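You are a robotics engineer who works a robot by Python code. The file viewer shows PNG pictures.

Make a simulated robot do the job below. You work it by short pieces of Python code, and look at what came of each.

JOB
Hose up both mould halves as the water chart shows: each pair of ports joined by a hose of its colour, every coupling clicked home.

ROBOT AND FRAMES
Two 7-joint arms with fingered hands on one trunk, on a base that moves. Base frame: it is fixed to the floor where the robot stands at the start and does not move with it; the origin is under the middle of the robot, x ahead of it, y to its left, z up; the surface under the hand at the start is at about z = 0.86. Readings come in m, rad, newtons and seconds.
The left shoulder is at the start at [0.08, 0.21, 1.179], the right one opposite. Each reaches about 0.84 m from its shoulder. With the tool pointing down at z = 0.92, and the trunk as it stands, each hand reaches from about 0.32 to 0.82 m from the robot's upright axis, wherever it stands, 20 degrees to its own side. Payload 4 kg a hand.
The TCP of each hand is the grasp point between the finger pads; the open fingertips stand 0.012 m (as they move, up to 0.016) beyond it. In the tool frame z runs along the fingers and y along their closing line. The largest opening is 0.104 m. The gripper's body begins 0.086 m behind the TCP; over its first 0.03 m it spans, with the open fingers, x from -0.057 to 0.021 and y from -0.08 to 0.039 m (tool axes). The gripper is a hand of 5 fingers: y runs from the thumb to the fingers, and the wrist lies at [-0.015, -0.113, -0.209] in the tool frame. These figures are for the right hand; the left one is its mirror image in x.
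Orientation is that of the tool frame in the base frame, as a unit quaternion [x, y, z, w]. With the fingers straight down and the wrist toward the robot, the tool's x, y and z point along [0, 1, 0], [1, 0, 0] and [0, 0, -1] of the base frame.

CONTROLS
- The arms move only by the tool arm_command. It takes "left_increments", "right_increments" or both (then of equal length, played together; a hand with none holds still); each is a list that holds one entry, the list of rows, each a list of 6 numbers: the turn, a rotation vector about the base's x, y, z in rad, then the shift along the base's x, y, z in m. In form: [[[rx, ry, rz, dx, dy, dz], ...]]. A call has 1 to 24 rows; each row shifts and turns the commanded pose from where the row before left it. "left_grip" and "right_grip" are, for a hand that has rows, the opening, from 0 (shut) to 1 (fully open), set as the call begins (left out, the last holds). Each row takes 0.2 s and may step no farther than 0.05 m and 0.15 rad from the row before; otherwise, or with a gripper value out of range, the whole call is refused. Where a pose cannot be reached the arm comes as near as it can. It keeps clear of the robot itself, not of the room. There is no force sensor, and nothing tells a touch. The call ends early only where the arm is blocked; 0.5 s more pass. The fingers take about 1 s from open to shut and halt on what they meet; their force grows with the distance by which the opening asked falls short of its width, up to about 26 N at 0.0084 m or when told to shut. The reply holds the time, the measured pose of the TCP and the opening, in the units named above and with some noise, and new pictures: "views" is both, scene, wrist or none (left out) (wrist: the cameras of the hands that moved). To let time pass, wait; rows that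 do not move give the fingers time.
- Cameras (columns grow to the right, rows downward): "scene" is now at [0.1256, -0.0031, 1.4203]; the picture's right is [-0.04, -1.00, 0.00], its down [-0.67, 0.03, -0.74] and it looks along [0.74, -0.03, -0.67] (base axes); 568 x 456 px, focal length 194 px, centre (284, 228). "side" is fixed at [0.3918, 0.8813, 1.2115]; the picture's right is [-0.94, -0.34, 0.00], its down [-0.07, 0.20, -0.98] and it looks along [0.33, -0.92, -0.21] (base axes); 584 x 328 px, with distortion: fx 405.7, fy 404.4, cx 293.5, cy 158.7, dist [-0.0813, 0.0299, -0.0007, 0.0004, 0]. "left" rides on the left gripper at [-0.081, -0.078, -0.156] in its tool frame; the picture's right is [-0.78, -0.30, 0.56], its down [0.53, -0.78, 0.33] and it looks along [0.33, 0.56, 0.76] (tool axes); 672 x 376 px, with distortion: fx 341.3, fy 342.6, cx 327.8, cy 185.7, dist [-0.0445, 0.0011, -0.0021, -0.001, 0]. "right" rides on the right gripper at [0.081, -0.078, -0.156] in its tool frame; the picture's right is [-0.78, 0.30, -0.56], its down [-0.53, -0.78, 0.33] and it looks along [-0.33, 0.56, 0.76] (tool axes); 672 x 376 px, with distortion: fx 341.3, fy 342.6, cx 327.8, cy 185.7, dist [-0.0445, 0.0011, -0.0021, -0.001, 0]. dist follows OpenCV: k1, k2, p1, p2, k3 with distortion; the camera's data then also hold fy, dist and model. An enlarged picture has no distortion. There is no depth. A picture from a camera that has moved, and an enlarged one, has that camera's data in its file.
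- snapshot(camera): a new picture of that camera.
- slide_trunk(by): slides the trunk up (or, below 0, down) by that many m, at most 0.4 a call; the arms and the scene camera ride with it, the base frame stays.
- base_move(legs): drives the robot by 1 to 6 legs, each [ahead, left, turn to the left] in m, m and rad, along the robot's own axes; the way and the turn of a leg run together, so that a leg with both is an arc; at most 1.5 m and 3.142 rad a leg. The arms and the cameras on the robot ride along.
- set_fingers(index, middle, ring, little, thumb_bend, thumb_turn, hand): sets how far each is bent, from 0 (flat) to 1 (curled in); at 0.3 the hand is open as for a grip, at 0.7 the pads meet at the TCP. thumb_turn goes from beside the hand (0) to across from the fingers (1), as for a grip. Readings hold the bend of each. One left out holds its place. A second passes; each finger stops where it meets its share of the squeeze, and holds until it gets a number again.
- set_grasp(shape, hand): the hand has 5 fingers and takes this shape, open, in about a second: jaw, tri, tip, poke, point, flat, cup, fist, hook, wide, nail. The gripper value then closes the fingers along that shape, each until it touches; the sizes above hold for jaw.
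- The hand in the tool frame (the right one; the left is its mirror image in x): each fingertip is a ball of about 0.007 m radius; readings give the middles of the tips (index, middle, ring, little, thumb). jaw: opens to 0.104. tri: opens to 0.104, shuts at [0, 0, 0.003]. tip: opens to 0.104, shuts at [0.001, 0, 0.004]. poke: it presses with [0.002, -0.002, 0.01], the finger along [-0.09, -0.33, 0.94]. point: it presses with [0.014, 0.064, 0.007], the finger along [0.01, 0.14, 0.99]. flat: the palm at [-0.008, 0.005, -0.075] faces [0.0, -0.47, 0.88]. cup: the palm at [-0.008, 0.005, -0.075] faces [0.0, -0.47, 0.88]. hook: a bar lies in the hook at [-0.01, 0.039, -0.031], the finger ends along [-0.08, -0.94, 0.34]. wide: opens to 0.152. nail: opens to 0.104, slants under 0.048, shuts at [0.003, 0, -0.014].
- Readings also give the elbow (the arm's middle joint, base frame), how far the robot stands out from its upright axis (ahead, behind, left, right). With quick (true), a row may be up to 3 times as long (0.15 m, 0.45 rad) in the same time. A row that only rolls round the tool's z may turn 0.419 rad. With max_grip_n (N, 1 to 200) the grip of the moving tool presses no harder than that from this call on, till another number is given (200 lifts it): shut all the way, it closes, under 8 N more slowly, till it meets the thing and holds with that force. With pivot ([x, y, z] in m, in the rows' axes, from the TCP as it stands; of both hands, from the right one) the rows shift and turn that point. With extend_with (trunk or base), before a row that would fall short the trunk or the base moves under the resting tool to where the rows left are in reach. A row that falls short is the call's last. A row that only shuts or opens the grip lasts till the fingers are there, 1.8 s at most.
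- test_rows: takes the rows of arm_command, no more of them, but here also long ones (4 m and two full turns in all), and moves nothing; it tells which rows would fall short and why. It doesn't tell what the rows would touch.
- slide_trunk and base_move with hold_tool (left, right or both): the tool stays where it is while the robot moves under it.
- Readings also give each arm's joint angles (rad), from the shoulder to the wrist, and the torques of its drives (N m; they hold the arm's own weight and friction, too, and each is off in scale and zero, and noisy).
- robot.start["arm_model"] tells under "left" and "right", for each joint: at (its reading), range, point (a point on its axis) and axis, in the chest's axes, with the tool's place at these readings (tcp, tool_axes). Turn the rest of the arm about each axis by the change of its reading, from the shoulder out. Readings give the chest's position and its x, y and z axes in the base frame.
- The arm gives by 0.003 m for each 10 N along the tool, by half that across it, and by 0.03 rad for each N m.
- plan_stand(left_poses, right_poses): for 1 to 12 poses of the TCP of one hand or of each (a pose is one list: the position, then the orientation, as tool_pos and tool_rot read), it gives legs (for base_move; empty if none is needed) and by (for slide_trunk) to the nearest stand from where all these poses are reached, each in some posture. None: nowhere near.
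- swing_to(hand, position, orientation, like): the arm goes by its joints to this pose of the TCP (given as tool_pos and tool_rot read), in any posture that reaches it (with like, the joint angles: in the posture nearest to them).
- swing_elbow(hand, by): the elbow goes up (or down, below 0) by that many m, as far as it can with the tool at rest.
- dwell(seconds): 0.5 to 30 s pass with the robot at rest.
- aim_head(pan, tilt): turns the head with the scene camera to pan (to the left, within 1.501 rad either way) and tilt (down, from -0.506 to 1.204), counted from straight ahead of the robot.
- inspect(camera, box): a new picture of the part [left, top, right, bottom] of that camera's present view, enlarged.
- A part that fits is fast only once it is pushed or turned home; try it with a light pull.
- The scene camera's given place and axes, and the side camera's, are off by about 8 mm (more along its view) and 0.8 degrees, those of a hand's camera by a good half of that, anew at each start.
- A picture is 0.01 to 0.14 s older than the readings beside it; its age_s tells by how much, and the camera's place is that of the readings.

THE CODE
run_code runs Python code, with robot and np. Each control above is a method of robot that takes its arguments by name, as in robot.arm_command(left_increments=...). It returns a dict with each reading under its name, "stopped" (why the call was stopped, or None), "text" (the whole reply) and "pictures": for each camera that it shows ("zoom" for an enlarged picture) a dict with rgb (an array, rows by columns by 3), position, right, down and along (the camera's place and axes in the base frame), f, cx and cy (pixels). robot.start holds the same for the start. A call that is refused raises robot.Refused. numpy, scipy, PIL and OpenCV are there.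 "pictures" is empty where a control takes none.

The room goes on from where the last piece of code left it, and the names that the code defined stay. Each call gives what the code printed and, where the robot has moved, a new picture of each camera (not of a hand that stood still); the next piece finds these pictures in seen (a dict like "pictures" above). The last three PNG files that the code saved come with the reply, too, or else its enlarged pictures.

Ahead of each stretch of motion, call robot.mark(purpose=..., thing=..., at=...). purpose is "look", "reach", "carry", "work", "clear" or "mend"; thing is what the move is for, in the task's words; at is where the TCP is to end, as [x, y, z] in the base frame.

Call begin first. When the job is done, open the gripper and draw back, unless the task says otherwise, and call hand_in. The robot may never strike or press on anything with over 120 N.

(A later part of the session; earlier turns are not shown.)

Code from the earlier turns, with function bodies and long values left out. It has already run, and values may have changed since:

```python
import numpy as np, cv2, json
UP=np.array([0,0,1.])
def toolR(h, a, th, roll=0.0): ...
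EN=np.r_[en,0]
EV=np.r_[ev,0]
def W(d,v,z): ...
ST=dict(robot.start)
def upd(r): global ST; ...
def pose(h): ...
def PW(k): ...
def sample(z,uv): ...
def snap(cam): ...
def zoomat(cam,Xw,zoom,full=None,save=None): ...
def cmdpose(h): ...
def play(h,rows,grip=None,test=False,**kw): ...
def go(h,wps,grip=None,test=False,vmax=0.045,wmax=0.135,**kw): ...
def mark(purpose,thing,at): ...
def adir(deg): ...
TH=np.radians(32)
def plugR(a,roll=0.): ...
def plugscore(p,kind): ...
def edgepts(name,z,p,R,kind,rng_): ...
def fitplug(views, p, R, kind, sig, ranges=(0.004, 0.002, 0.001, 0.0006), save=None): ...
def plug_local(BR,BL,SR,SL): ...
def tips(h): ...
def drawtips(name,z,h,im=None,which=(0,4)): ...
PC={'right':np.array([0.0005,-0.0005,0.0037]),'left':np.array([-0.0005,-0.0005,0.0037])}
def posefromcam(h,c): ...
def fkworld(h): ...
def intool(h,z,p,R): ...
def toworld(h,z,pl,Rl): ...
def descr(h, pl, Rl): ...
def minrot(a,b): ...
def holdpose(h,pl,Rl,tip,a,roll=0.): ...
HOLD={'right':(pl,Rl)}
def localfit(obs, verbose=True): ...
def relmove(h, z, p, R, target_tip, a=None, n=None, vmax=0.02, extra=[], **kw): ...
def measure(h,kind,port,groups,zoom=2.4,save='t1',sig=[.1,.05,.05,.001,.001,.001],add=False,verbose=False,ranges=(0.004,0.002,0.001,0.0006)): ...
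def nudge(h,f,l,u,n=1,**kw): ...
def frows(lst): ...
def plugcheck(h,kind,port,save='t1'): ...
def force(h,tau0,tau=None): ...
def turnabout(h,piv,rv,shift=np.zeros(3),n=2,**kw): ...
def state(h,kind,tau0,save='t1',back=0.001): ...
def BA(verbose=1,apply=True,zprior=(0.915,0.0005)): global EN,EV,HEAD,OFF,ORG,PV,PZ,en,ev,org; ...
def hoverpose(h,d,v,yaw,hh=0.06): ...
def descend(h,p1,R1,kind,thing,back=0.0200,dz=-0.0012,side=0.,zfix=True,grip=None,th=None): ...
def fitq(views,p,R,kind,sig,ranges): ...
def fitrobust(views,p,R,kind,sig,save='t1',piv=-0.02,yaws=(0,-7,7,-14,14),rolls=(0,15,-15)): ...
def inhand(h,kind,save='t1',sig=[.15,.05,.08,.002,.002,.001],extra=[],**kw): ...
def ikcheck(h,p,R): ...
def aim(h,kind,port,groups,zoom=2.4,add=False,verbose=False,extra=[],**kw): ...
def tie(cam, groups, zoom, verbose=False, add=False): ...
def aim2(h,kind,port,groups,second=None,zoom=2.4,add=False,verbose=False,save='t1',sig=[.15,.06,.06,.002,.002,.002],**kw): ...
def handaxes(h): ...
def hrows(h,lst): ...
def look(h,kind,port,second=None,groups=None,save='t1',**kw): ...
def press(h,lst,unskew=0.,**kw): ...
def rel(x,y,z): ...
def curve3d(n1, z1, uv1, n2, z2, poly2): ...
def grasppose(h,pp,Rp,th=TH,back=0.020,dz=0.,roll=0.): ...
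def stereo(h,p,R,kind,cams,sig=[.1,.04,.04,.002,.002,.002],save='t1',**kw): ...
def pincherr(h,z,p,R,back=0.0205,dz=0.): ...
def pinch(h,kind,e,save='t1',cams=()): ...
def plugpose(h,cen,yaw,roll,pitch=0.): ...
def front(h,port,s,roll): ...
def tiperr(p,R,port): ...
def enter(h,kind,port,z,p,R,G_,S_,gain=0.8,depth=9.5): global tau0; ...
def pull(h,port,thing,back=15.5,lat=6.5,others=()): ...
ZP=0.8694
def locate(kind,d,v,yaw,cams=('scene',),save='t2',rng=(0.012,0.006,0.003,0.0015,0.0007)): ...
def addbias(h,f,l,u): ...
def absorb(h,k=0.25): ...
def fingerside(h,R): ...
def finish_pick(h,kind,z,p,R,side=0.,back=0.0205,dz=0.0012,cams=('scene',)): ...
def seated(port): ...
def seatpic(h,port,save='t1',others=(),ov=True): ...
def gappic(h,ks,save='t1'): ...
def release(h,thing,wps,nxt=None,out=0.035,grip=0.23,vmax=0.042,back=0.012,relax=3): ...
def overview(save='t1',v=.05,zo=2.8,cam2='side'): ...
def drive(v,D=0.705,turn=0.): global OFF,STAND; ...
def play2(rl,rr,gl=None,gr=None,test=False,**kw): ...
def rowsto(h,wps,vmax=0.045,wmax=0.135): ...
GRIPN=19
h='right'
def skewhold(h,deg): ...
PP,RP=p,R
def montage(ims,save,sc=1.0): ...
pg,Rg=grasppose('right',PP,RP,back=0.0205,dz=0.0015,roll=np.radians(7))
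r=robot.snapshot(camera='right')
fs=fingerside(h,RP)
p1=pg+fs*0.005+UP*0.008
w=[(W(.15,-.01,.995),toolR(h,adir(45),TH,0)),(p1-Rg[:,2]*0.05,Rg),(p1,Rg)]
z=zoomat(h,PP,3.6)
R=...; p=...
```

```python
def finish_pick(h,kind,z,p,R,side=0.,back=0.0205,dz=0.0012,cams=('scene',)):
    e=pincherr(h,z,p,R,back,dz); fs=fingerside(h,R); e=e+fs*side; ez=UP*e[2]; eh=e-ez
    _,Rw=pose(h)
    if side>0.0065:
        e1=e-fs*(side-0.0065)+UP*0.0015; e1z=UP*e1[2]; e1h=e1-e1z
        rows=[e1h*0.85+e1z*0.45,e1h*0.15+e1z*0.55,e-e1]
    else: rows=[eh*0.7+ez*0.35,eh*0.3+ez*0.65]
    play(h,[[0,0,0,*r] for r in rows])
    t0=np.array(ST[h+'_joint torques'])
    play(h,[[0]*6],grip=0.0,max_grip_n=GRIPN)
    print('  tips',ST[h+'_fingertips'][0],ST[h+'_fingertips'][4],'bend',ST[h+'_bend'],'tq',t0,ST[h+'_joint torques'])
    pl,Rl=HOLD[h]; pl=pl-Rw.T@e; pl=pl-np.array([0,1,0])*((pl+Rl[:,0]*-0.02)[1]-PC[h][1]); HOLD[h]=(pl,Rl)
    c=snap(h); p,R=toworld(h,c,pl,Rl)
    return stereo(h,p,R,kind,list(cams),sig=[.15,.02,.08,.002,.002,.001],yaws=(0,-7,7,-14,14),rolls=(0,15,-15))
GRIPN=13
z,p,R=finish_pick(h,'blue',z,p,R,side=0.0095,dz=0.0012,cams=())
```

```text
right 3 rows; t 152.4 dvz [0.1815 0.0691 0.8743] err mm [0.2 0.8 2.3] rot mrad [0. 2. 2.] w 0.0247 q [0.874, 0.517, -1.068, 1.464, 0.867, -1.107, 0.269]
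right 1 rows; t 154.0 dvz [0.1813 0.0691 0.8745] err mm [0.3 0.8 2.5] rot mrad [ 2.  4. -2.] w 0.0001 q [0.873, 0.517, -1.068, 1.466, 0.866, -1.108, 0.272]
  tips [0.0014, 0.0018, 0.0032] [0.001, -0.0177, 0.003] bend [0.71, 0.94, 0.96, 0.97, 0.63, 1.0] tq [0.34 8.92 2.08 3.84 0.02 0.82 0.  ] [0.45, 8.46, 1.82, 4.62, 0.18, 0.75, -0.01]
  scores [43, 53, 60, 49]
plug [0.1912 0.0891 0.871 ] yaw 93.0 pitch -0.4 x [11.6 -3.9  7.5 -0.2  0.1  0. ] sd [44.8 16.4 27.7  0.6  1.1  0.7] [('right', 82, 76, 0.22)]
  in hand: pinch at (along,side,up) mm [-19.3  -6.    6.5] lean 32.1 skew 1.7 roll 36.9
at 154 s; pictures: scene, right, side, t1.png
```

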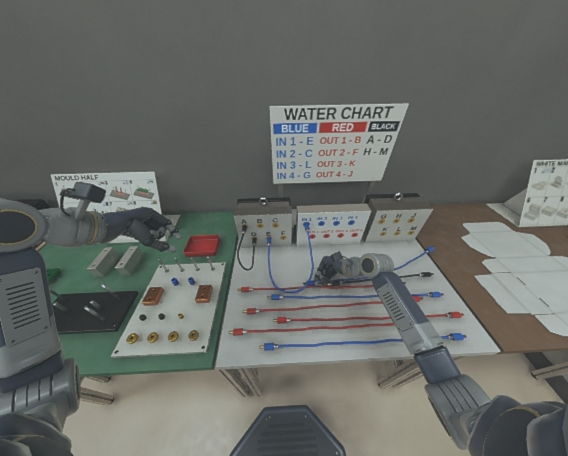

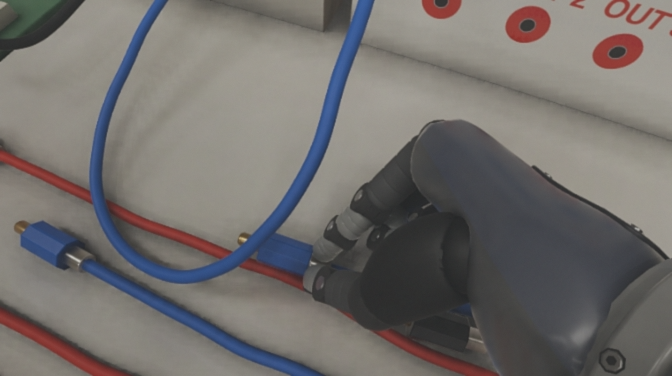

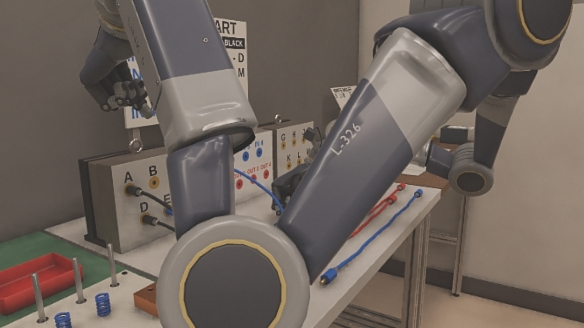

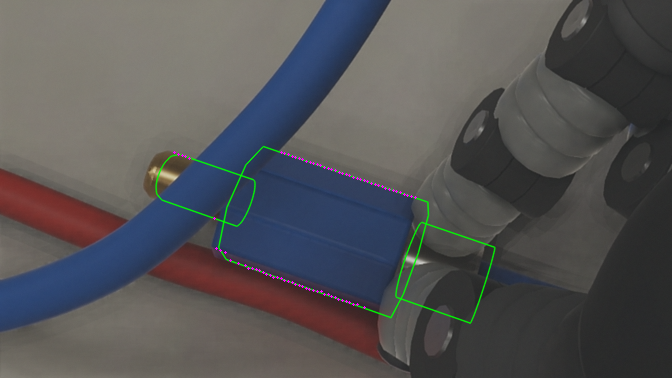

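```python
z=zoomat(h,p,3.6); zl=zoomat('left',p,6)
best=None
for pit in (0,8,16):
    a=adir(93)*np.cos(np.radians(pit))+UP*np.sin(np.radians(pit))
    p0=W(.1915,.090,ZP)+UP*0.014*np.sin(np.radians(pit))
    p_,R_=fitrobust([(h,z),('left',zl)],p0,plugR(a),'blue',[.3,.15,.08,.003,.003,.003],save='t%d'%(pit//8+1),yaws=(0,-4,4))
    descr(h,*intool(h,z,p_,R_))
```

```text
scores [100, 100, 73, 74]
plug [0.19   0.0917 0.8678] yaw 95.1 pitch 6.5 x [-0. -0. -0. -0.  0.  0.] sd [ 7.7 11.5  2.6  0.1  0.   0.2] [('right', 128, 107, 0.13), ('left', 20, 10, 0.97)]
  in hand: pinch at (along,side,up) mm [-21.5  -7.8   4.8] lean 25.6 skew -1.2 roll -18.1
  scores [100, 100, 75, 74]
plug [0.19   0.0917 0.8678] yaw 95.1 pitch 6.5 x [ 0.  -0.1  0.   0.  -0.  -0. ] sd [ 7.7 11.5  2.6  0.1  0.   0.2] [('right', 128, 107, 0.13), ('left', 20, 10, 0.97)]
  in hand: pinch at (along,side,up) mm [-21.5  -7.8   4.8] lean 25.6 skew -1.2 roll -18.1
  scores [100, 100, 75, 74]
plug [0.19   0.0917 0.8678] yaw 95.1 pitch 6.5 x [-0.  0.  0.  0.  0.  0.] sd [ 7.7 11.5  2.6  0.1  0.   0.2] [('right', 128, 107, 0.13), ('left', 20, 10, 0.97)]
  in hand: pinch at (along,side,up) mm [-21.5  -7.8   4.8] lean 25.6 skew -1.2 roll -18.1
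at 154 s; pictures: t1.png, t2.png, t3.png
```

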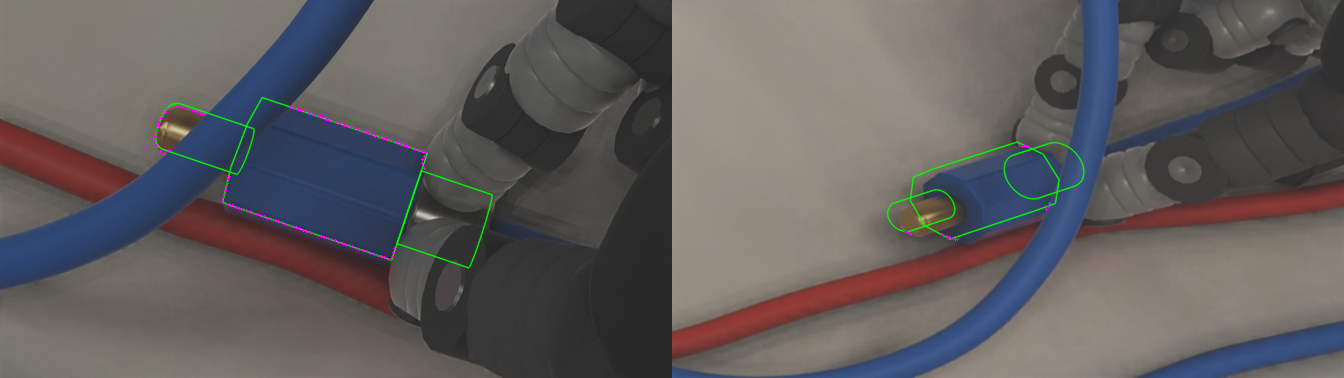

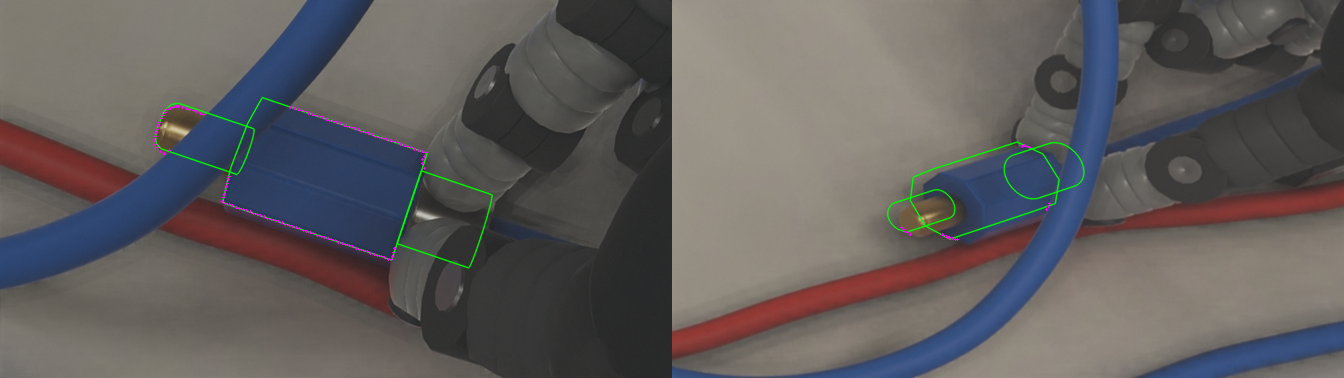

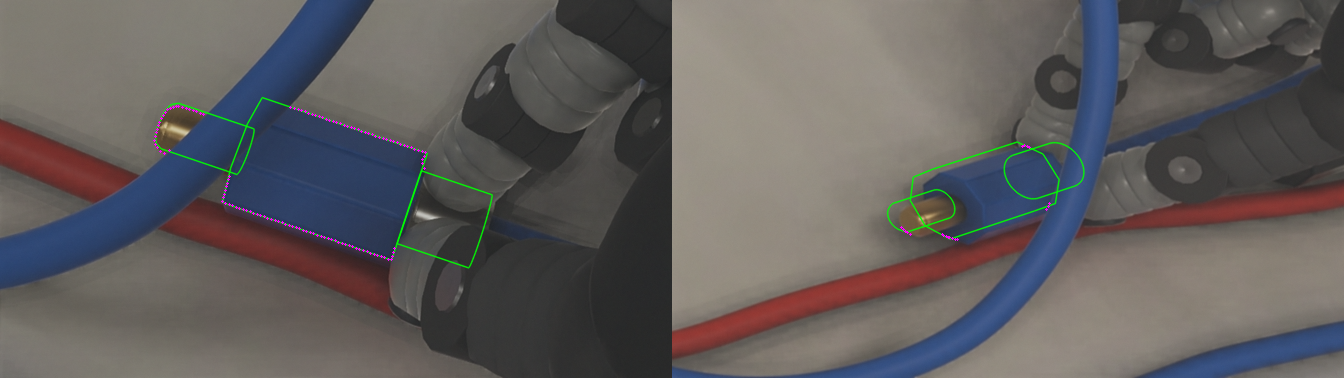

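```python
pm,Rm=pose(h); pc_,Rc=cmdpose(h)
play(h,frows([(4,-2,2.5),(6,-4,0),(5,-3,0)]))
pc_,Rc=cmdpose(h); Rg=toolR(h,adir(95),TH,0)
play(h,[[0]*6,[0]*6],grip=0.23)
go(h,[(pc_-EN*0.007+UP*0.002,Rg)],vmax=0.004,wmax=0.07)
p0=W(.178,.083,ZP)
z=zoomat(h,p0,3.6)
p,R=fitrobust([(h,z)],p0,plugR(adir(90)),'blue',[.3,.005,.2,.006,.006,.0002],save='t1',yaws=(0,-7,7,-14,14))
HOLD[h]=intool(h,z,p,R); descr(h,*HOLD[h])
print('pinch err',(np.array([EN,EV,UP])@pincherr('right',z,p,R,0.0205,0.0012)*1000).round(1))
```

```text
right 3 rows; t 155.4 dvz [0.1666 0.0616 0.8739] err mm [ 0.   2.3 -0.6] rot mrad [-2.  1. -1.] w 0.0028 q [0.836, 0.567, -1.04, 1.403, 0.906, -1.093, 0.253]
right 2 rows; t 157.0 dvz [0.1669 0.0618 0.8735] err mm [-0.2  2.5 -1. ] rot mrad [-2.  1. -1.] w 0.0254 q [0.836, 0.565, -1.042, 1.405, 0.904, -1.093, 0.255]
right 2 rows; t 157.9 dvz [0.1744 0.0623 0.8767] err mm [-0.7  2.9  0.2] rot mrad [-1.  5.  2.] w 0.0256 q [0.932, 0.452, -1.059, 1.489, 0.874, -1.023, 0.134]
  scores [108, 108, 104, 103]
plug [0.1751 0.0825 0.8693] yaw 91.5 pitch -0.2 x [ 1.1  0.4 -0.1  0.  -0.  -0.1] sd [23.2  4.9  2.5  0.1  0.1  0.2] [('right', 135, 123, 0.18)]
  in hand: pinch at (along,side,up) mm [-19.5  -1.8   4.8] lean 32.0 skew 3.6 roll -6.1
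pinch err [-1.3 -1.1 -3.8]
at 158 s; pictures: scene, right, side, t1.png
```

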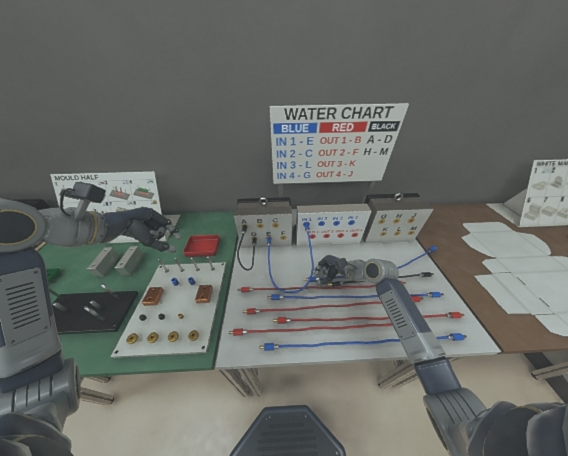

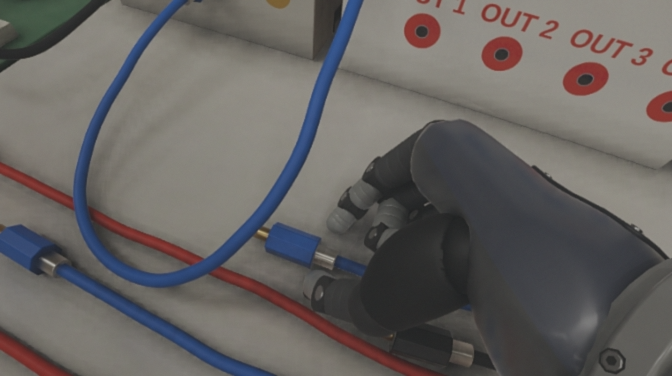

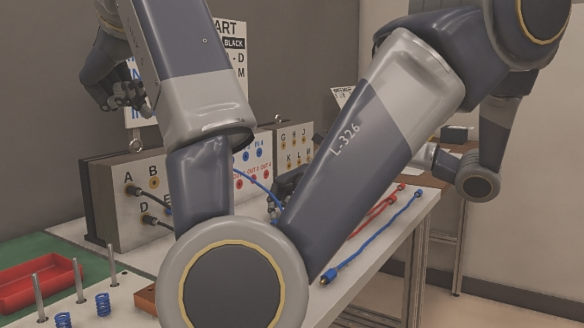

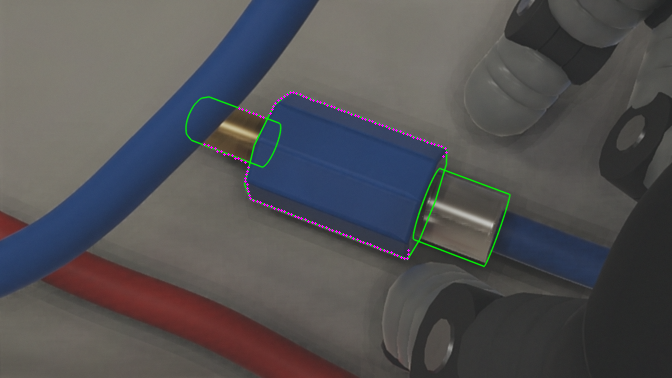

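```python
z,p,R=finish_pick(h,'blue',z,p,R,side=0.0,dz=0.0010,cams=())
r=upd(robot.set_fingers(thumb_turn=0.975,hand='right'))
print(ST['right_shape'],ST['right_grip_width'],ST['right_bend'],ST['right_fingertips'][0],ST['right_fingertips'][4])
z,p,R=inhand(h,'blue',save='t2',yaws=(0,-7,7))
```

```text
right 2 rows; t 158.6 dvz [0.1751 0.0614 0.8734] err mm [-0.1  3.1  0.8] rot mrad [-1.  5.  2.] w 0.0256 q [0.939, 0.443, -1.061, 1.482, 0.876, -1.019, 0.119]
right 1 rows; t 160.3 dvz [0.1754 0.0616 0.8736] err mm [-0.4  3.4  1. ] rot mrad [-1.  5.  2.] w 0.0073 q [0.939, 0.443, -1.061, 1.482, 0.876, -1.019, 0.12]
  tips [0.001, 0.009, 0.0044] [-0.0001, -0.0109, 0.0034] bend [0.68, 0.97, 0.99, 1.0, 0.67, 1.0] tq [ 0.78  8.4   2.83  5.78  0.52  0.84 -0.01] [0.47, 8.89, 2.75, 5.3, 0.57, 0.89, -0.01]
  scores [109, 112, 113, 108]
plug [0.1762 0.0821 0.8688] yaw 94.5 pitch -0.7 x [-23.9   2.6  -1.9  -0.    0.   -0. ] sd [50.4 13.7  6.4  0.1  0.2  0.4] [('right', 142, 127, 0.14)]
  in hand: pinch at (along,side,up) mm [-20.8   0.3   1.9] lean 32.6 skew 0.6 roll -0.3
fingers 0.005 [0.69, 0.99, 1.0, 1.0, 0.67, 0.98] [0.001, 0.0072, 0.0045] [0.0067, -0.0107, 0.003]
  scores [68, 101, 65, 100]
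plug [0.17   0.0842 0.8697] yaw 76.0 pitch -1.5 x [-0.4 11.1  2.8 -0.  -0.   0.1] sd [25.3 26.6  6.3  0.4  0.2  0.8] [('right', 115, 112, 0.12)]
  in hand: pinch at (along,side,up) mm [-23.3  -0.9  -0.2] lean 33.5 skew 19.1 roll -31.4
at 161 s; pictures: scene, right, side, t1.png, t2.png
```

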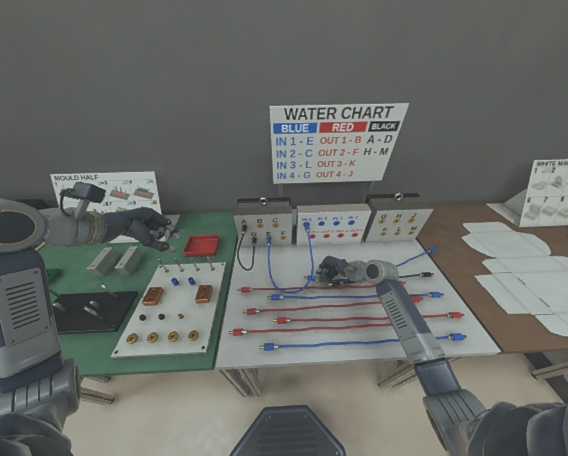

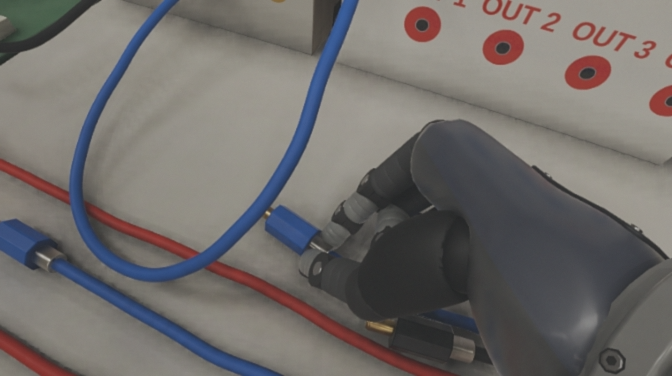

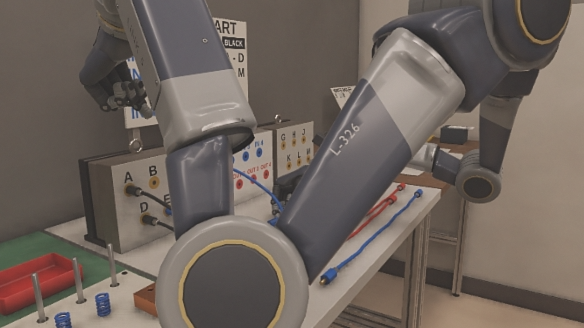

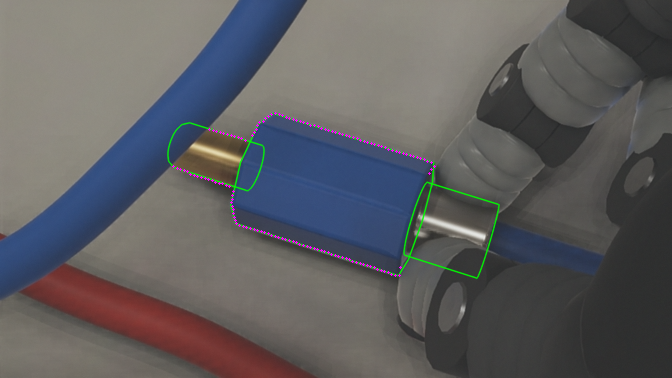

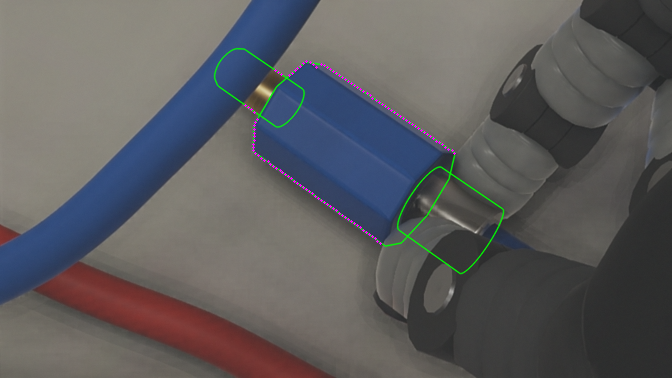

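```python
r=upd(robot.set_fingers(thumb_turn=0.988,hand='right'))
print(ST['right_shape'],ST['right_grip_width'],ST['right_bend'],ST['right_fingertips'][0],ST['right_fingertips'][4])
HOLD[h]=skewhold(h,-10)
z,p,R=inhand(h,'blue',save='t2',yaws=(0,-7,7))
```

```text
fingers 0.0049 [0.69, 0.99, 1.0, 1.0, 0.67, 1.0] [0.0011, 0.0087, 0.0042] [0.0027, -0.0107, 0.003]
  scores [114, 114, 90, 101]
plug [0.1734 0.0832 0.8695] yaw 85.4 pitch -1.0 x [-0.7  0.5  0.   0.   0.  -0. ] sd [26.3 20.8  6.3  0.2  0.2  0.5] [('right', 129, 124, 0.12)]
  in hand: pinch at (along,side,up) mm [-21.8  -0.9   0.5] lean 32.9 skew 9.7 roll -37.9
at 162 s; pictures: scene, side, t2.png
```

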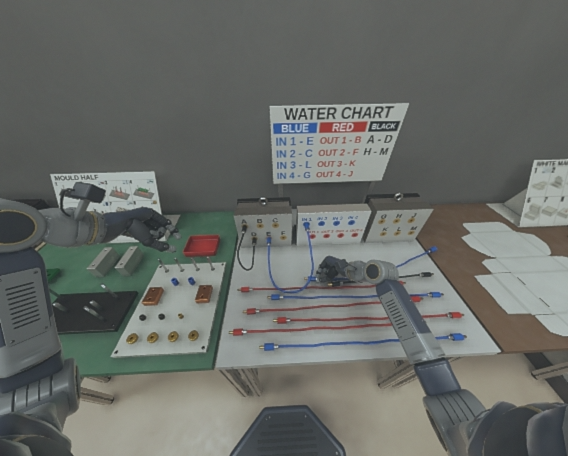

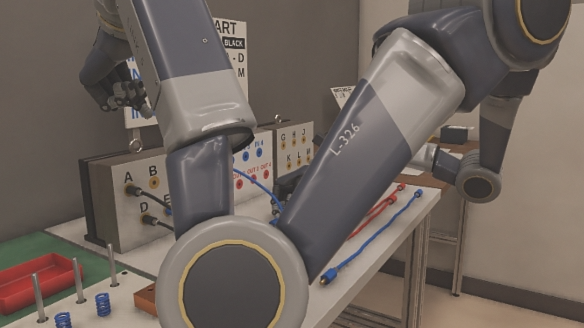

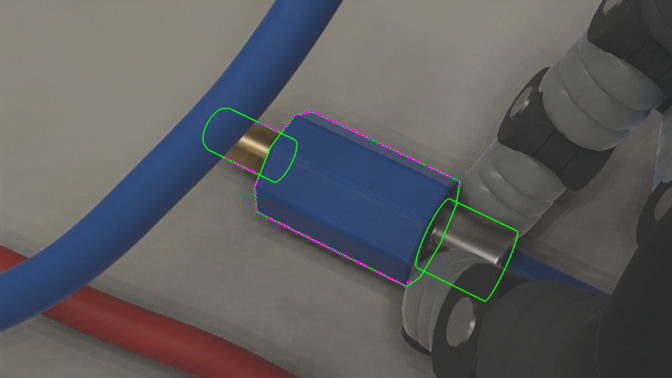

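```python
w=[plugpose(h,W(.178,.05,.882),85,0)]
HOLD[h]=skewhold(h,-8)
w+=[plugpose(h,W(.185,.025,.945),72,0),plugpose(h,W(.14,-.005,1.005),28,0),front(h,'I3',0.020,0)]
for q in w: print(ikcheck(h,*q))
mark('carry','left coupling of second blue hose to IN 3',w[-1][0])
go(h,w,vmax=0.03,wmax=0.135); absorb(h)
print(ST['right_fingertips'][0],ST['right_fingertips'][4])
G_=[['I2','I3','I4'],['O2','O3','O4']]; S_=[('left',[['I2','I3','I4','O2','O3','O4']],4)]
z,p,R=aim2(h,'blue','I3',G_,S_,yaws=(0,-6,6,-12,12))
```

```text
(array([ 1.  ,  0.46, -1.01,  1.48,  0.95, -1.08,  0.04]), np.float64(0.0), np.float64(0.87))
(array([ 1.08,  0.33, -0.98,  1.82,  0.56, -1.2 ,  0.49]), np.float64(0.0), np.float64(0.74))
(array([ 0.61,  0.47, -0.88,  1.91, -0.18, -1.57,  1.52]), np.float64(0.0), np.float64(0.44))
(array([ 0.16,  0.75, -0.61,  1.32, -0.39, -1.69,  2.  ]), np.float64(0.0), np.float64(0.32))
right 15 rows; t 165.7 dvz [ 0.0711 -0.0274  0.992 ] err mm [1.  3.3 3. ] rot mrad [ 2. -0.  0.] w 0.0045 q [0.26, 0.801, -0.796, 1.342, -0.271, -1.731, 2.082]
[0.0011, 0.0087, 0.0042] [0.0009, -0.0111, 0.0021]
  tie right ['I3', 'I4', 'O2', 'O3', 'O4'] shift [-2.   0.1 -0.7] rot [ 0.7 -0.7  0.1] res 1.2
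  tie left ['I2', 'I3', 'I4', 'O2', 'O3'] shift [0.4 1.7 1. ] rot [0.7 0.4 0.4] res 0.5
  scores [105, 104, 105, 102]
plug [ 0.0469 -0.0257  0.989 ] yaw 4.9 pitch 7.3 x [-2.3 -1.2 -0.4 -0.  -0.   0. ] sd [11.4  5.8  2.7  0.   0.   0.1] [('right', 154, 136, 0.32), ('left', 152, 141, 0.42)]
  in hand: pinch at (along,side,up) mm [-20.5  -1.2   0.2] lean 25.6 skew -3.1 roll -50.3
  TIP - PORT (fwd,left,up) mm [-19.33   6.62   7.31]
at 166 s; pictures: scene, right, side, t1.png
```

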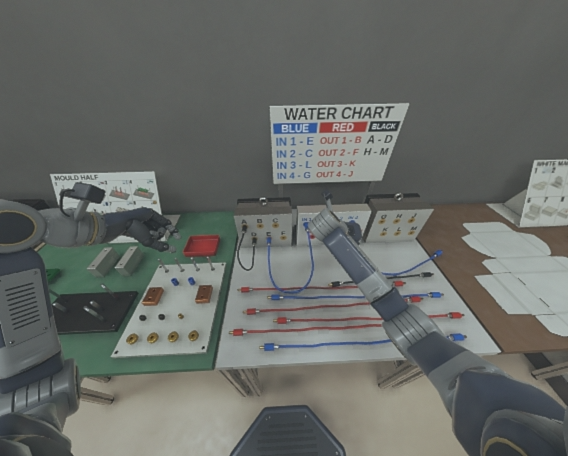

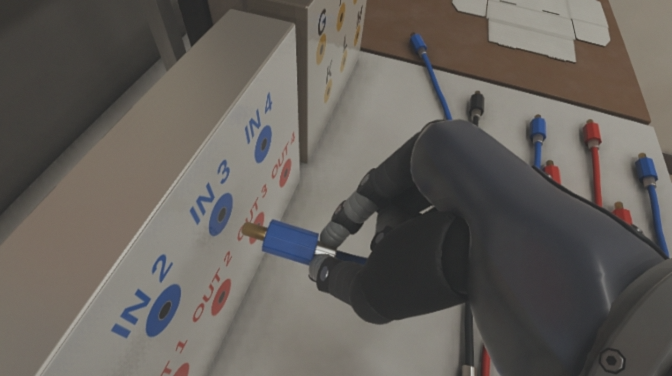

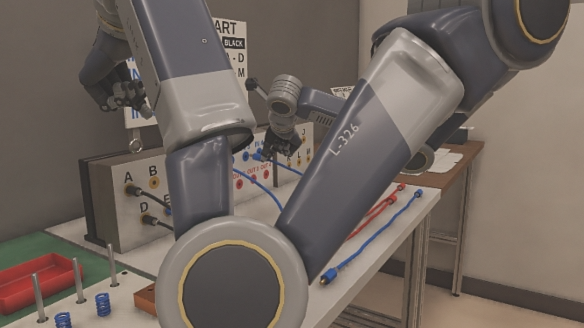

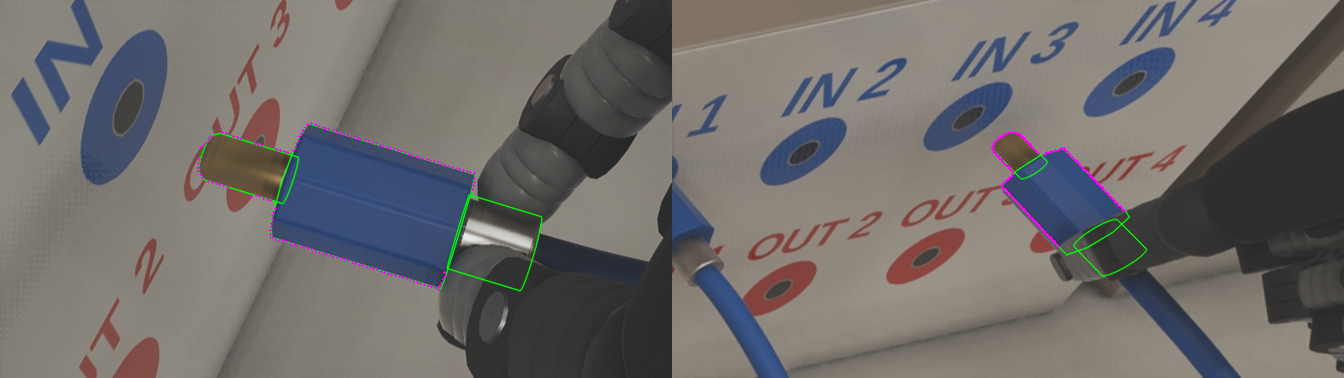

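```python
mark('work','left coupling of second blue hose into IN 3',front(h,'I3',-0.014,0)[0])
play(h,relmove(h,z,p,R,PW('I3')-EN*0.003,vmax=0.009))
z,p,R=aim2(h,'blue','I3',G_,S_)
```

```text
right 2 rows; t 166.5 dvz [ 0.0548 -0.0316  0.9879] err mm [ 0.9  0.9 -0.6] rot mrad [-0. -0.  0.] w 0.0045 q [0.154, 0.941, -0.728, 1.103, -0.202, -1.796, 2.077]
  tie right ['I3', 'I4', 'O3', 'O4'] shift [-1.4 -0.3 -1.6] rot [-0.4  0.5 -1.2] res 0.5
  tie left ['I2', 'I3', 'I4', 'O2', 'O3'] shift [0.2 1.5 1.2] rot [0.5 0.3 0.5] res 0.5
  scores [83, 83, 84, 80]
plug [ 0.0303 -0.0307  0.9841] yaw 0.1 pitch 0.8 x [-2.8  0.   0.4 -0.   0.   0. ] sd [13.7  9.7  4.8  0.1  0.   0.1] [('right', 144, 125, 0.51), ('left', 100, 92, 0.4)]
  in hand: pinch at (along,side,up) mm [-20.6  -1.5   0.7] lean 24.7 skew -3.2 roll -50.2
  TIP - PORT (fwd,left,up) mm [-2.41 -0.65 -0.73]
at 166 s; pictures: scene, right, side, t1.png
```

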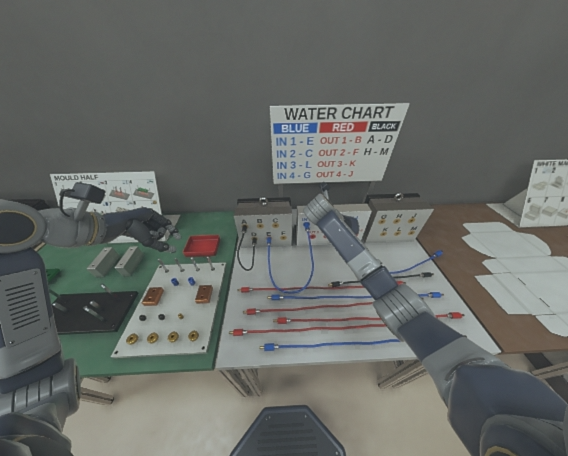

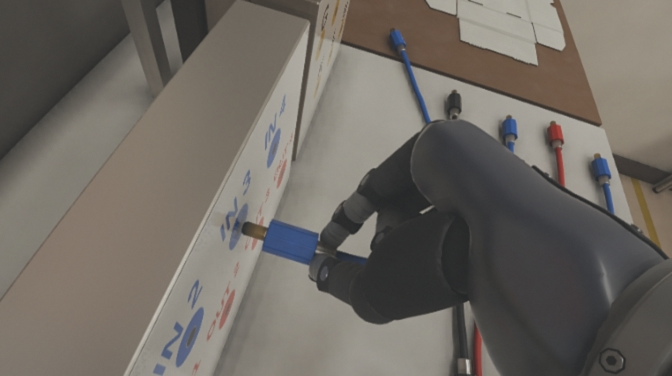

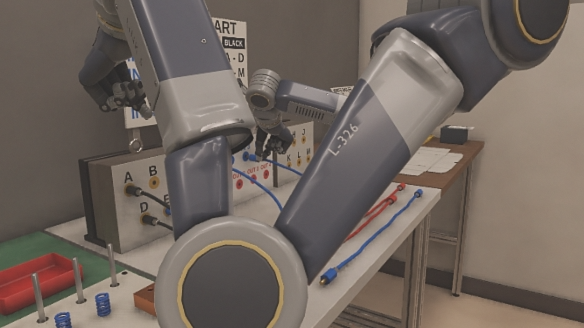

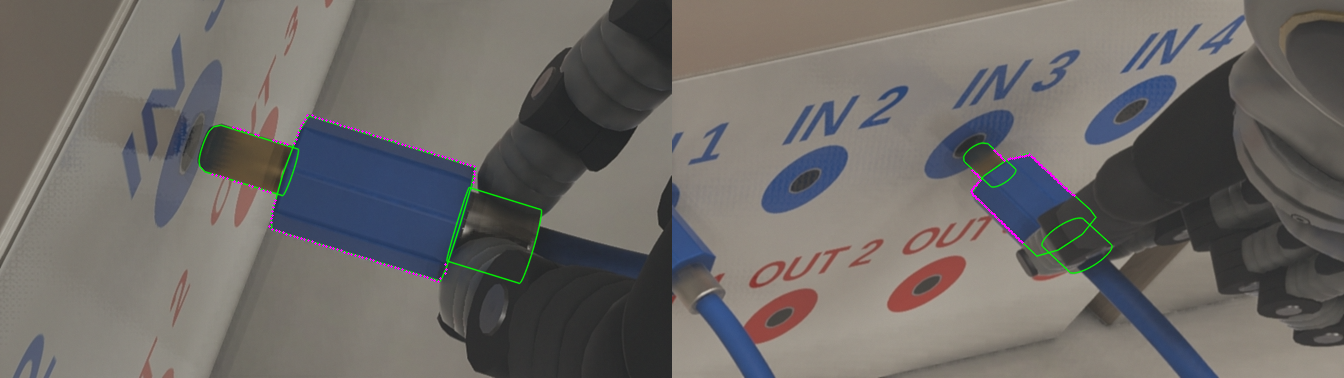

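```python
z,p,R=enter(h,'blue','I3',z,p,R,G_,S_)
```

```text
right 4 rows; t 167.5 dvz [ 0.047  -0.0303  0.9876] err mm [-3.2  1.7 -1.5] rot mrad [-3.  2. -2.] w 0.0044 q [0.134, 0.965, -0.719, 1.047, -0.197, -1.772, 2.082]
  F fwd,thumbward,handward 6.4 0.9 -0.1 idx [0.0011, 0.0087, 0.0042] thumb [-0.0007, -0.0109, 0.0021]
  tie right ['I3', 'I4', 'O4'] shift [-0.7 -1.5 -0.4] rot [-2.3  0.8 -0.3] res 0.9
  tie left ['I2', 'I3', 'O2', 'O3'] shift [ 0.5  1.2 -0.3] rot [ 0.5 -0.2  0.5] res 0.4
  scores [66, 65, 65, 62]
plug [ 0.0237 -0.03    0.9841] yaw 0.3 pitch 3.0 x [ 0.7  0.   0.7  0.  -0.  -0. ] sd [13.   9.7  4.9  0.1  0.   0.1] [('right', 139, 83, 0.65), ('left', 82, 75, 0.19)]
  in hand: pinch at (along,side,up) mm [-19.6  -2.2   2.1] lean 22.4 skew -3.4 roll -49.4
  TIP - PORT (fwd,left,up) mm [4.18 0.15 0.34]
  rear is off (thumbward,handward) deg -0.3 -3.0
at 167 s; pictures: scene, right, side, t1.png
```

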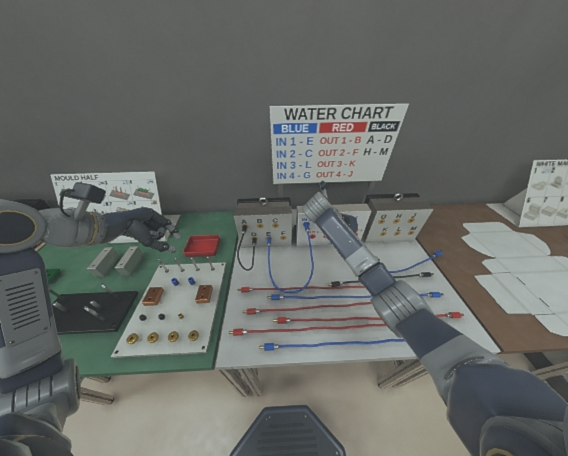

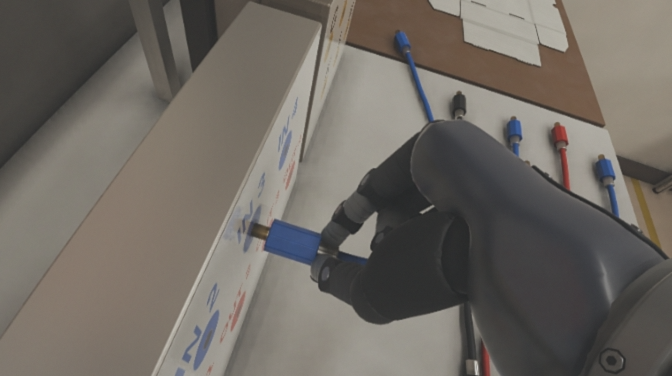

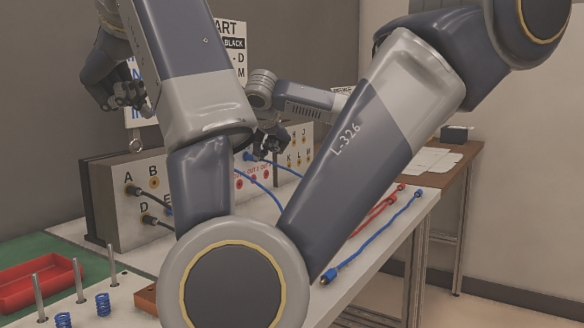

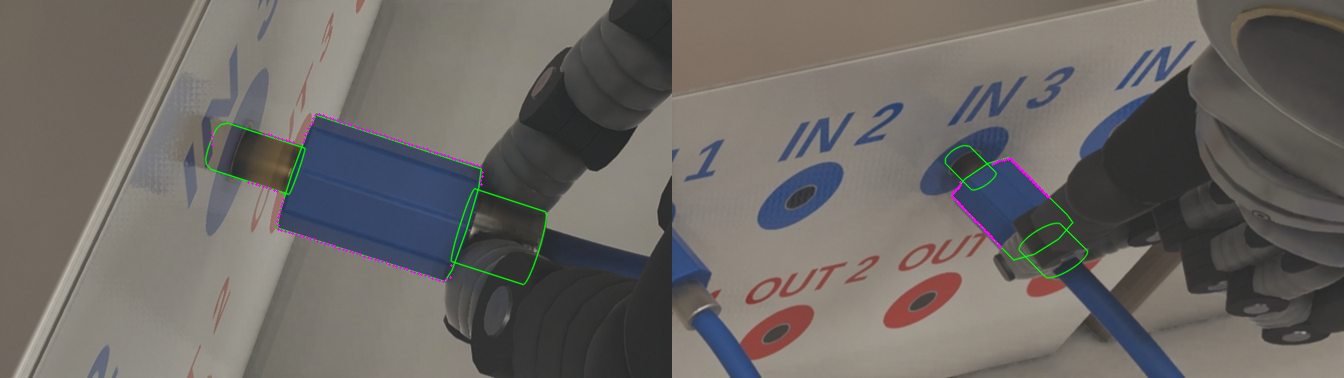

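```python
press(h,[(1.0,0,1.6),(2.5,0.6,0.6),(2.0,0.6,0)])
z,p,R=look(h,'blue','I3',S_,G_)
```

```text
right 3 rows; t 168.3 dvz [ 0.0421 -0.0304  0.991 ] err mm [-3.7  0.4 -0.3] rot mrad [-2.  6. -4.] w 0.0044 q [0.122, 0.986, -0.71, 1.012, -0.192, -1.763, 2.08]
  F fwd,thumbward,handward 10.5 1.5 0.3 idx [0.0011, 0.0087, 0.0042] thumb [-0.0007, -0.0098, 0.0021]
  tie right ['I3', 'I4', 'O4'] shift [-0.1  0.4 -1.8] rot [-0.5  0.1  0. ] res 0.3
  tie left ['I2', 'I3', 'O2', 'O3'] shift [ 0.6  1.2 -0.3] rot [ 0.5 -0.2  0.5] res 0.4
  scores [62, 61, 62, 52]
plug [ 0.0196 -0.0305  0.9856] yaw 1.3 pitch 0.2 x [-2.9  0.4 -0.3 -0.   0.   0. ] sd [13.4 10.6  5.6  0.1  0.   0.1] [('right', 125, 81, 0.68), ('left', 81, 74, 0.22)]
  in hand: pinch at (along,side,up) mm [-18.7  -2.1   1.9] lean 25.1 skew -4.6 roll -50.9
  TIP - PORT (fwd,left,up) mm [8.28 0.16 0.46]
  rear is off (thumbward,handward) deg -1.3 -0.2
at 168 s; pictures: scene, right, side, t1.png
```

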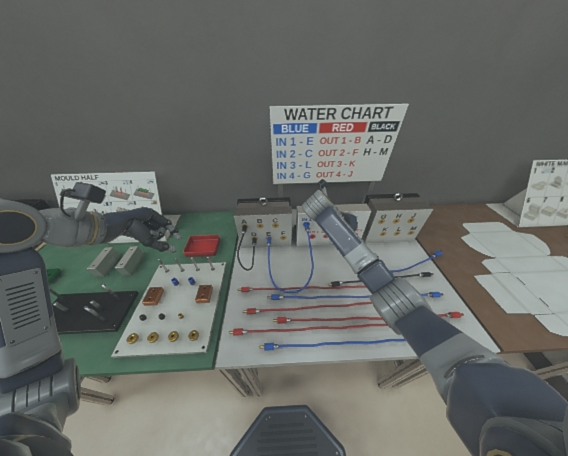

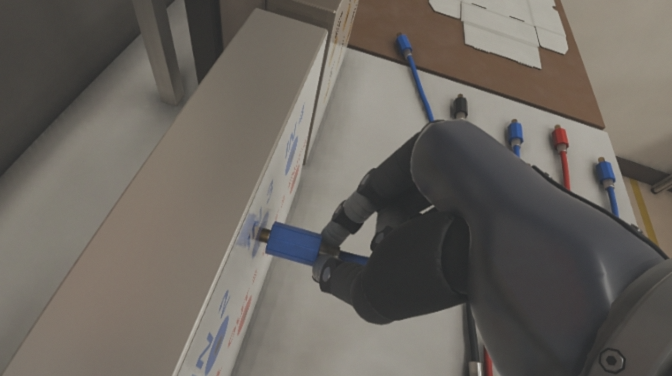

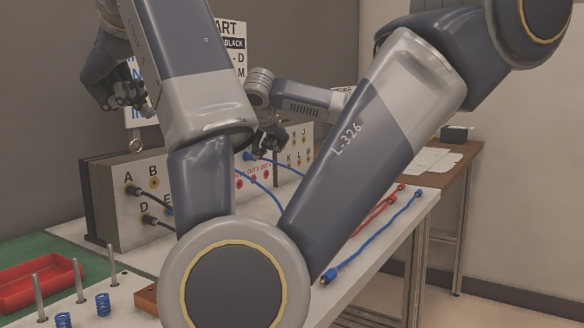

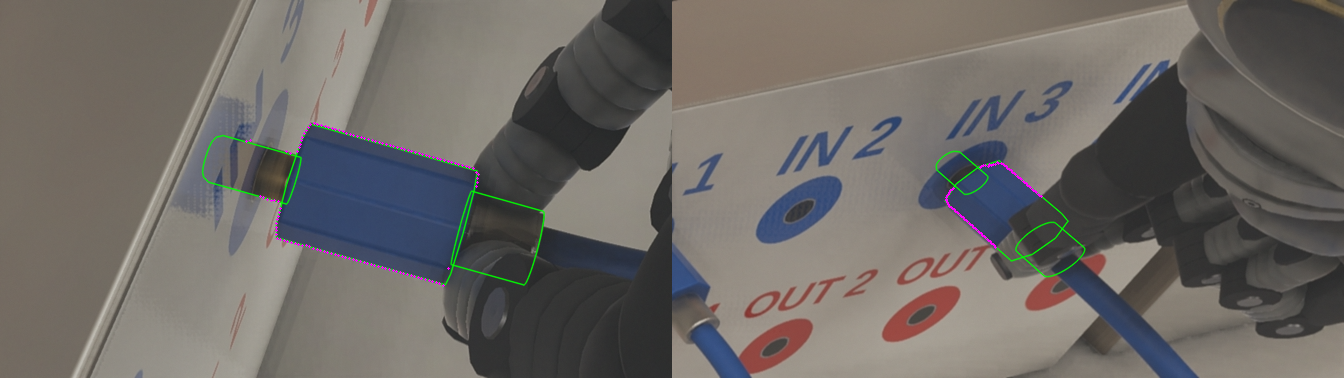

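```python
press(h,[(3,1.8,0),(3,1.4,0),(3,1.0,0),(2.5,.6,0)],unskew=0)
seatpic(h,'I3',others=('left',))
```

```text
right 4 rows; t 169.6 dvz [ 0.0356 -0.0269  0.9912] err mm [-8.7 -0.9 -0.1] rot mrad [ -4.  12. -11.] w 0.0044 q [0.091, 1.019, -0.7, 0.939, -0.185, -1.744, 2.087]
  F fwd,thumbward,handward 22.4 3.4 -2.0 idx [0.0018, 0.0115, 0.0041] thumb [0.0003, -0.0086, 0.0027]
at 170 s; pictures: scene, right, side, t1.png
```

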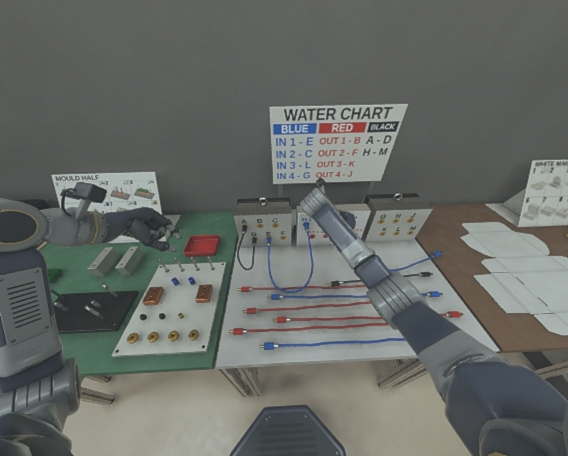

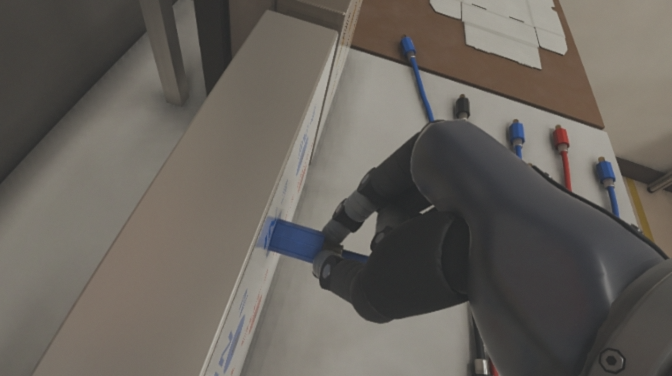

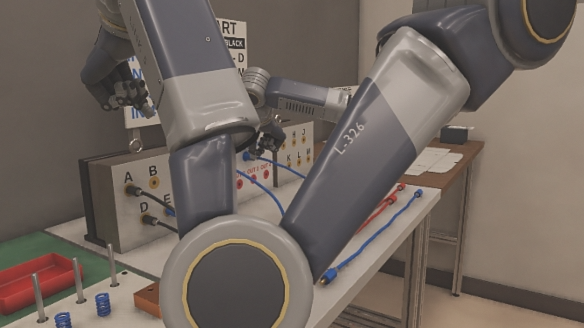

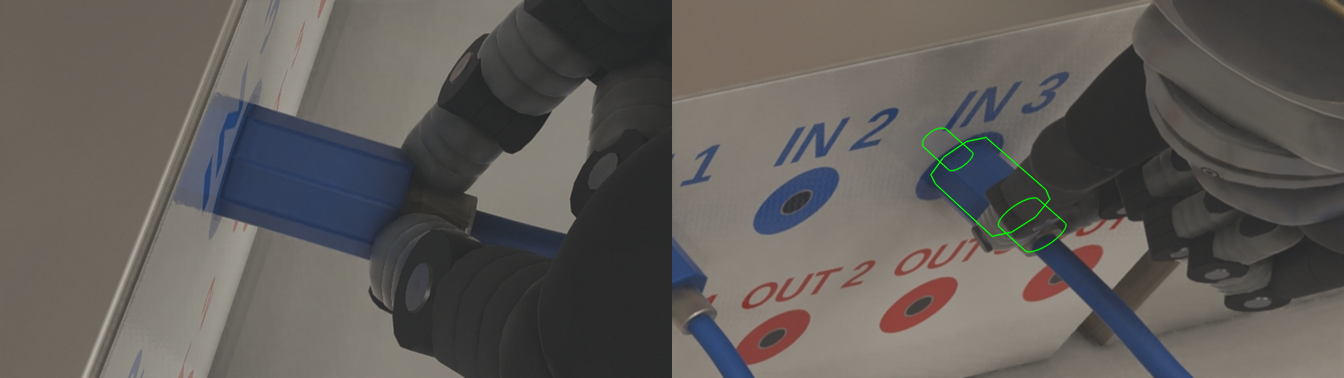

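```python
pull(h,'I3','coupling in IN 3',back=15.5,lat=5,others=('left',))
```

```text
right 3 rows; t 170.7 dvz [ 0.0381 -0.0283  0.9895] err mm [ 4.2  2.7 -1.8] rot mrad [-2. -2.  6.] w 0.0039 q [0.134, 0.986, -0.733, 1.026, -0.178, -1.761, 2.089]
  F fwd,thumbward,handward -4.5 -1.3 -0.7 idx [0.0013, 0.0101, 0.0036] thumb [0.0041, -0.0087, 0.0023]
at 171 s; pictures: scene, right, side, t1.png
```

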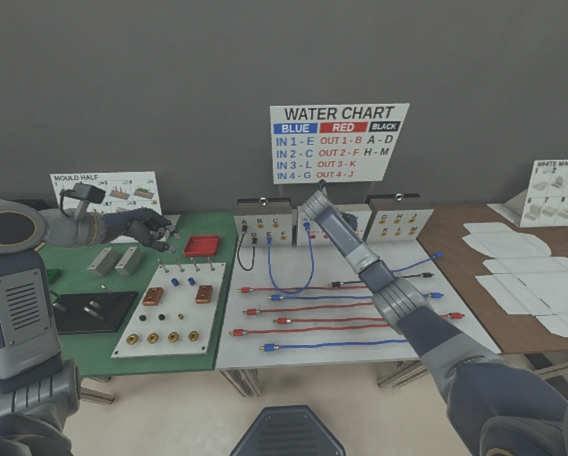

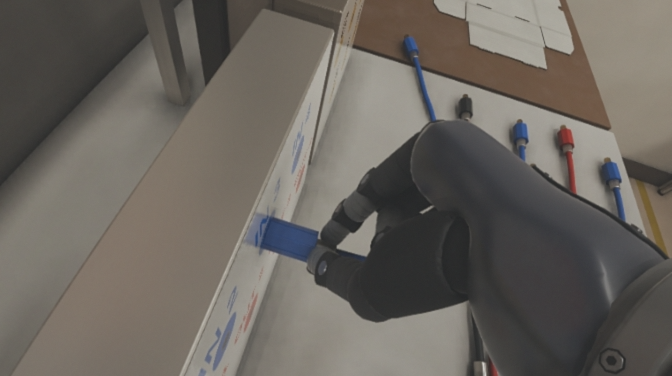

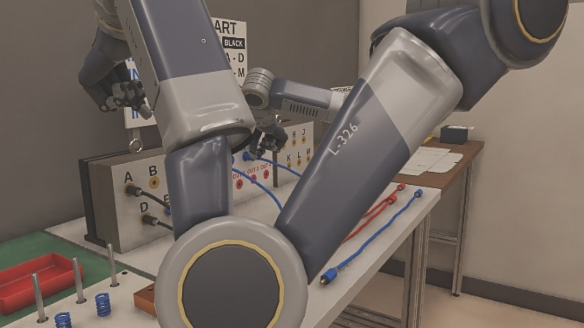

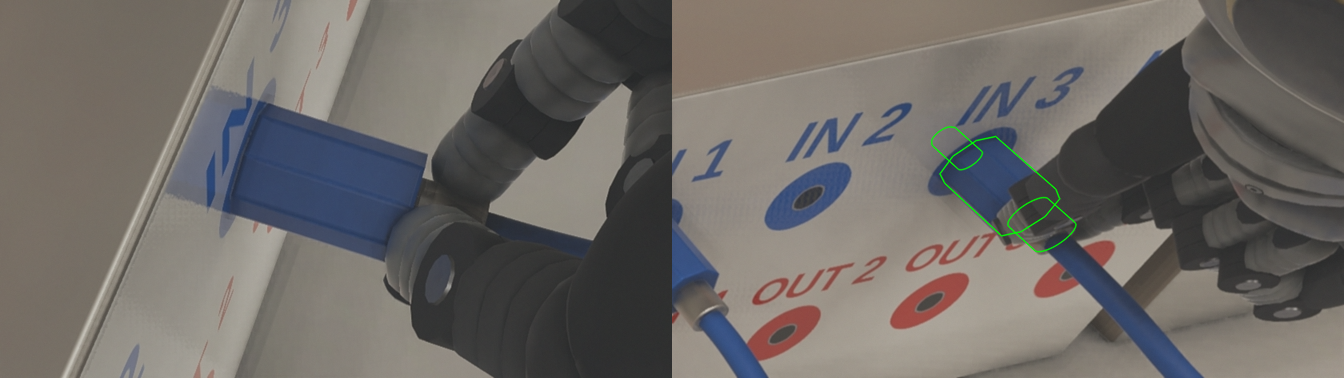

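```python
RPARK=toolR('right',adir(85),TH,0)
release(h,'coupling in IN 3',[(rel(.56,-.24,1.12),toolR(h,adir(35),TH,0)),(rel(.46,-.25,1.16),RPARK)],relax=4)
print(ST['right_shape'],ST['right_fingertips'][0],ST['right_fingertips'][4])
overview('t1',v=-.2,zo=2.2,cam2='right')
za=zoomat('scene',W(.1,-.47,.87),6,save='t2')
```

```text
right 2 rows; t 171.6 dvz [ 0.039  -0.0281  0.9913] err mm [-0.7  2.9 -0. ] rot mrad [-2.  2. -0.] w 0.0243 q [0.129, 0.993, -0.73, 1.011, -0.175, -1.758, 2.091]
right 14 rows; t 175.0 dvz [ 0.2441 -0.0516  1.1579] err mm [ 0.6  1.7 -2.1] rot mrad [-2. -3. -2.] w 0.0238 q [0.962, 0.906, -0.506, 1.939, 1.138, -1.812, 0.613]
tip [-0.0003, 0.0191, 0.0044] [-0.0007, -0.0197, 0.0036]
at 175 s; pictures: scene, right, side, t1.png, t2.png
```

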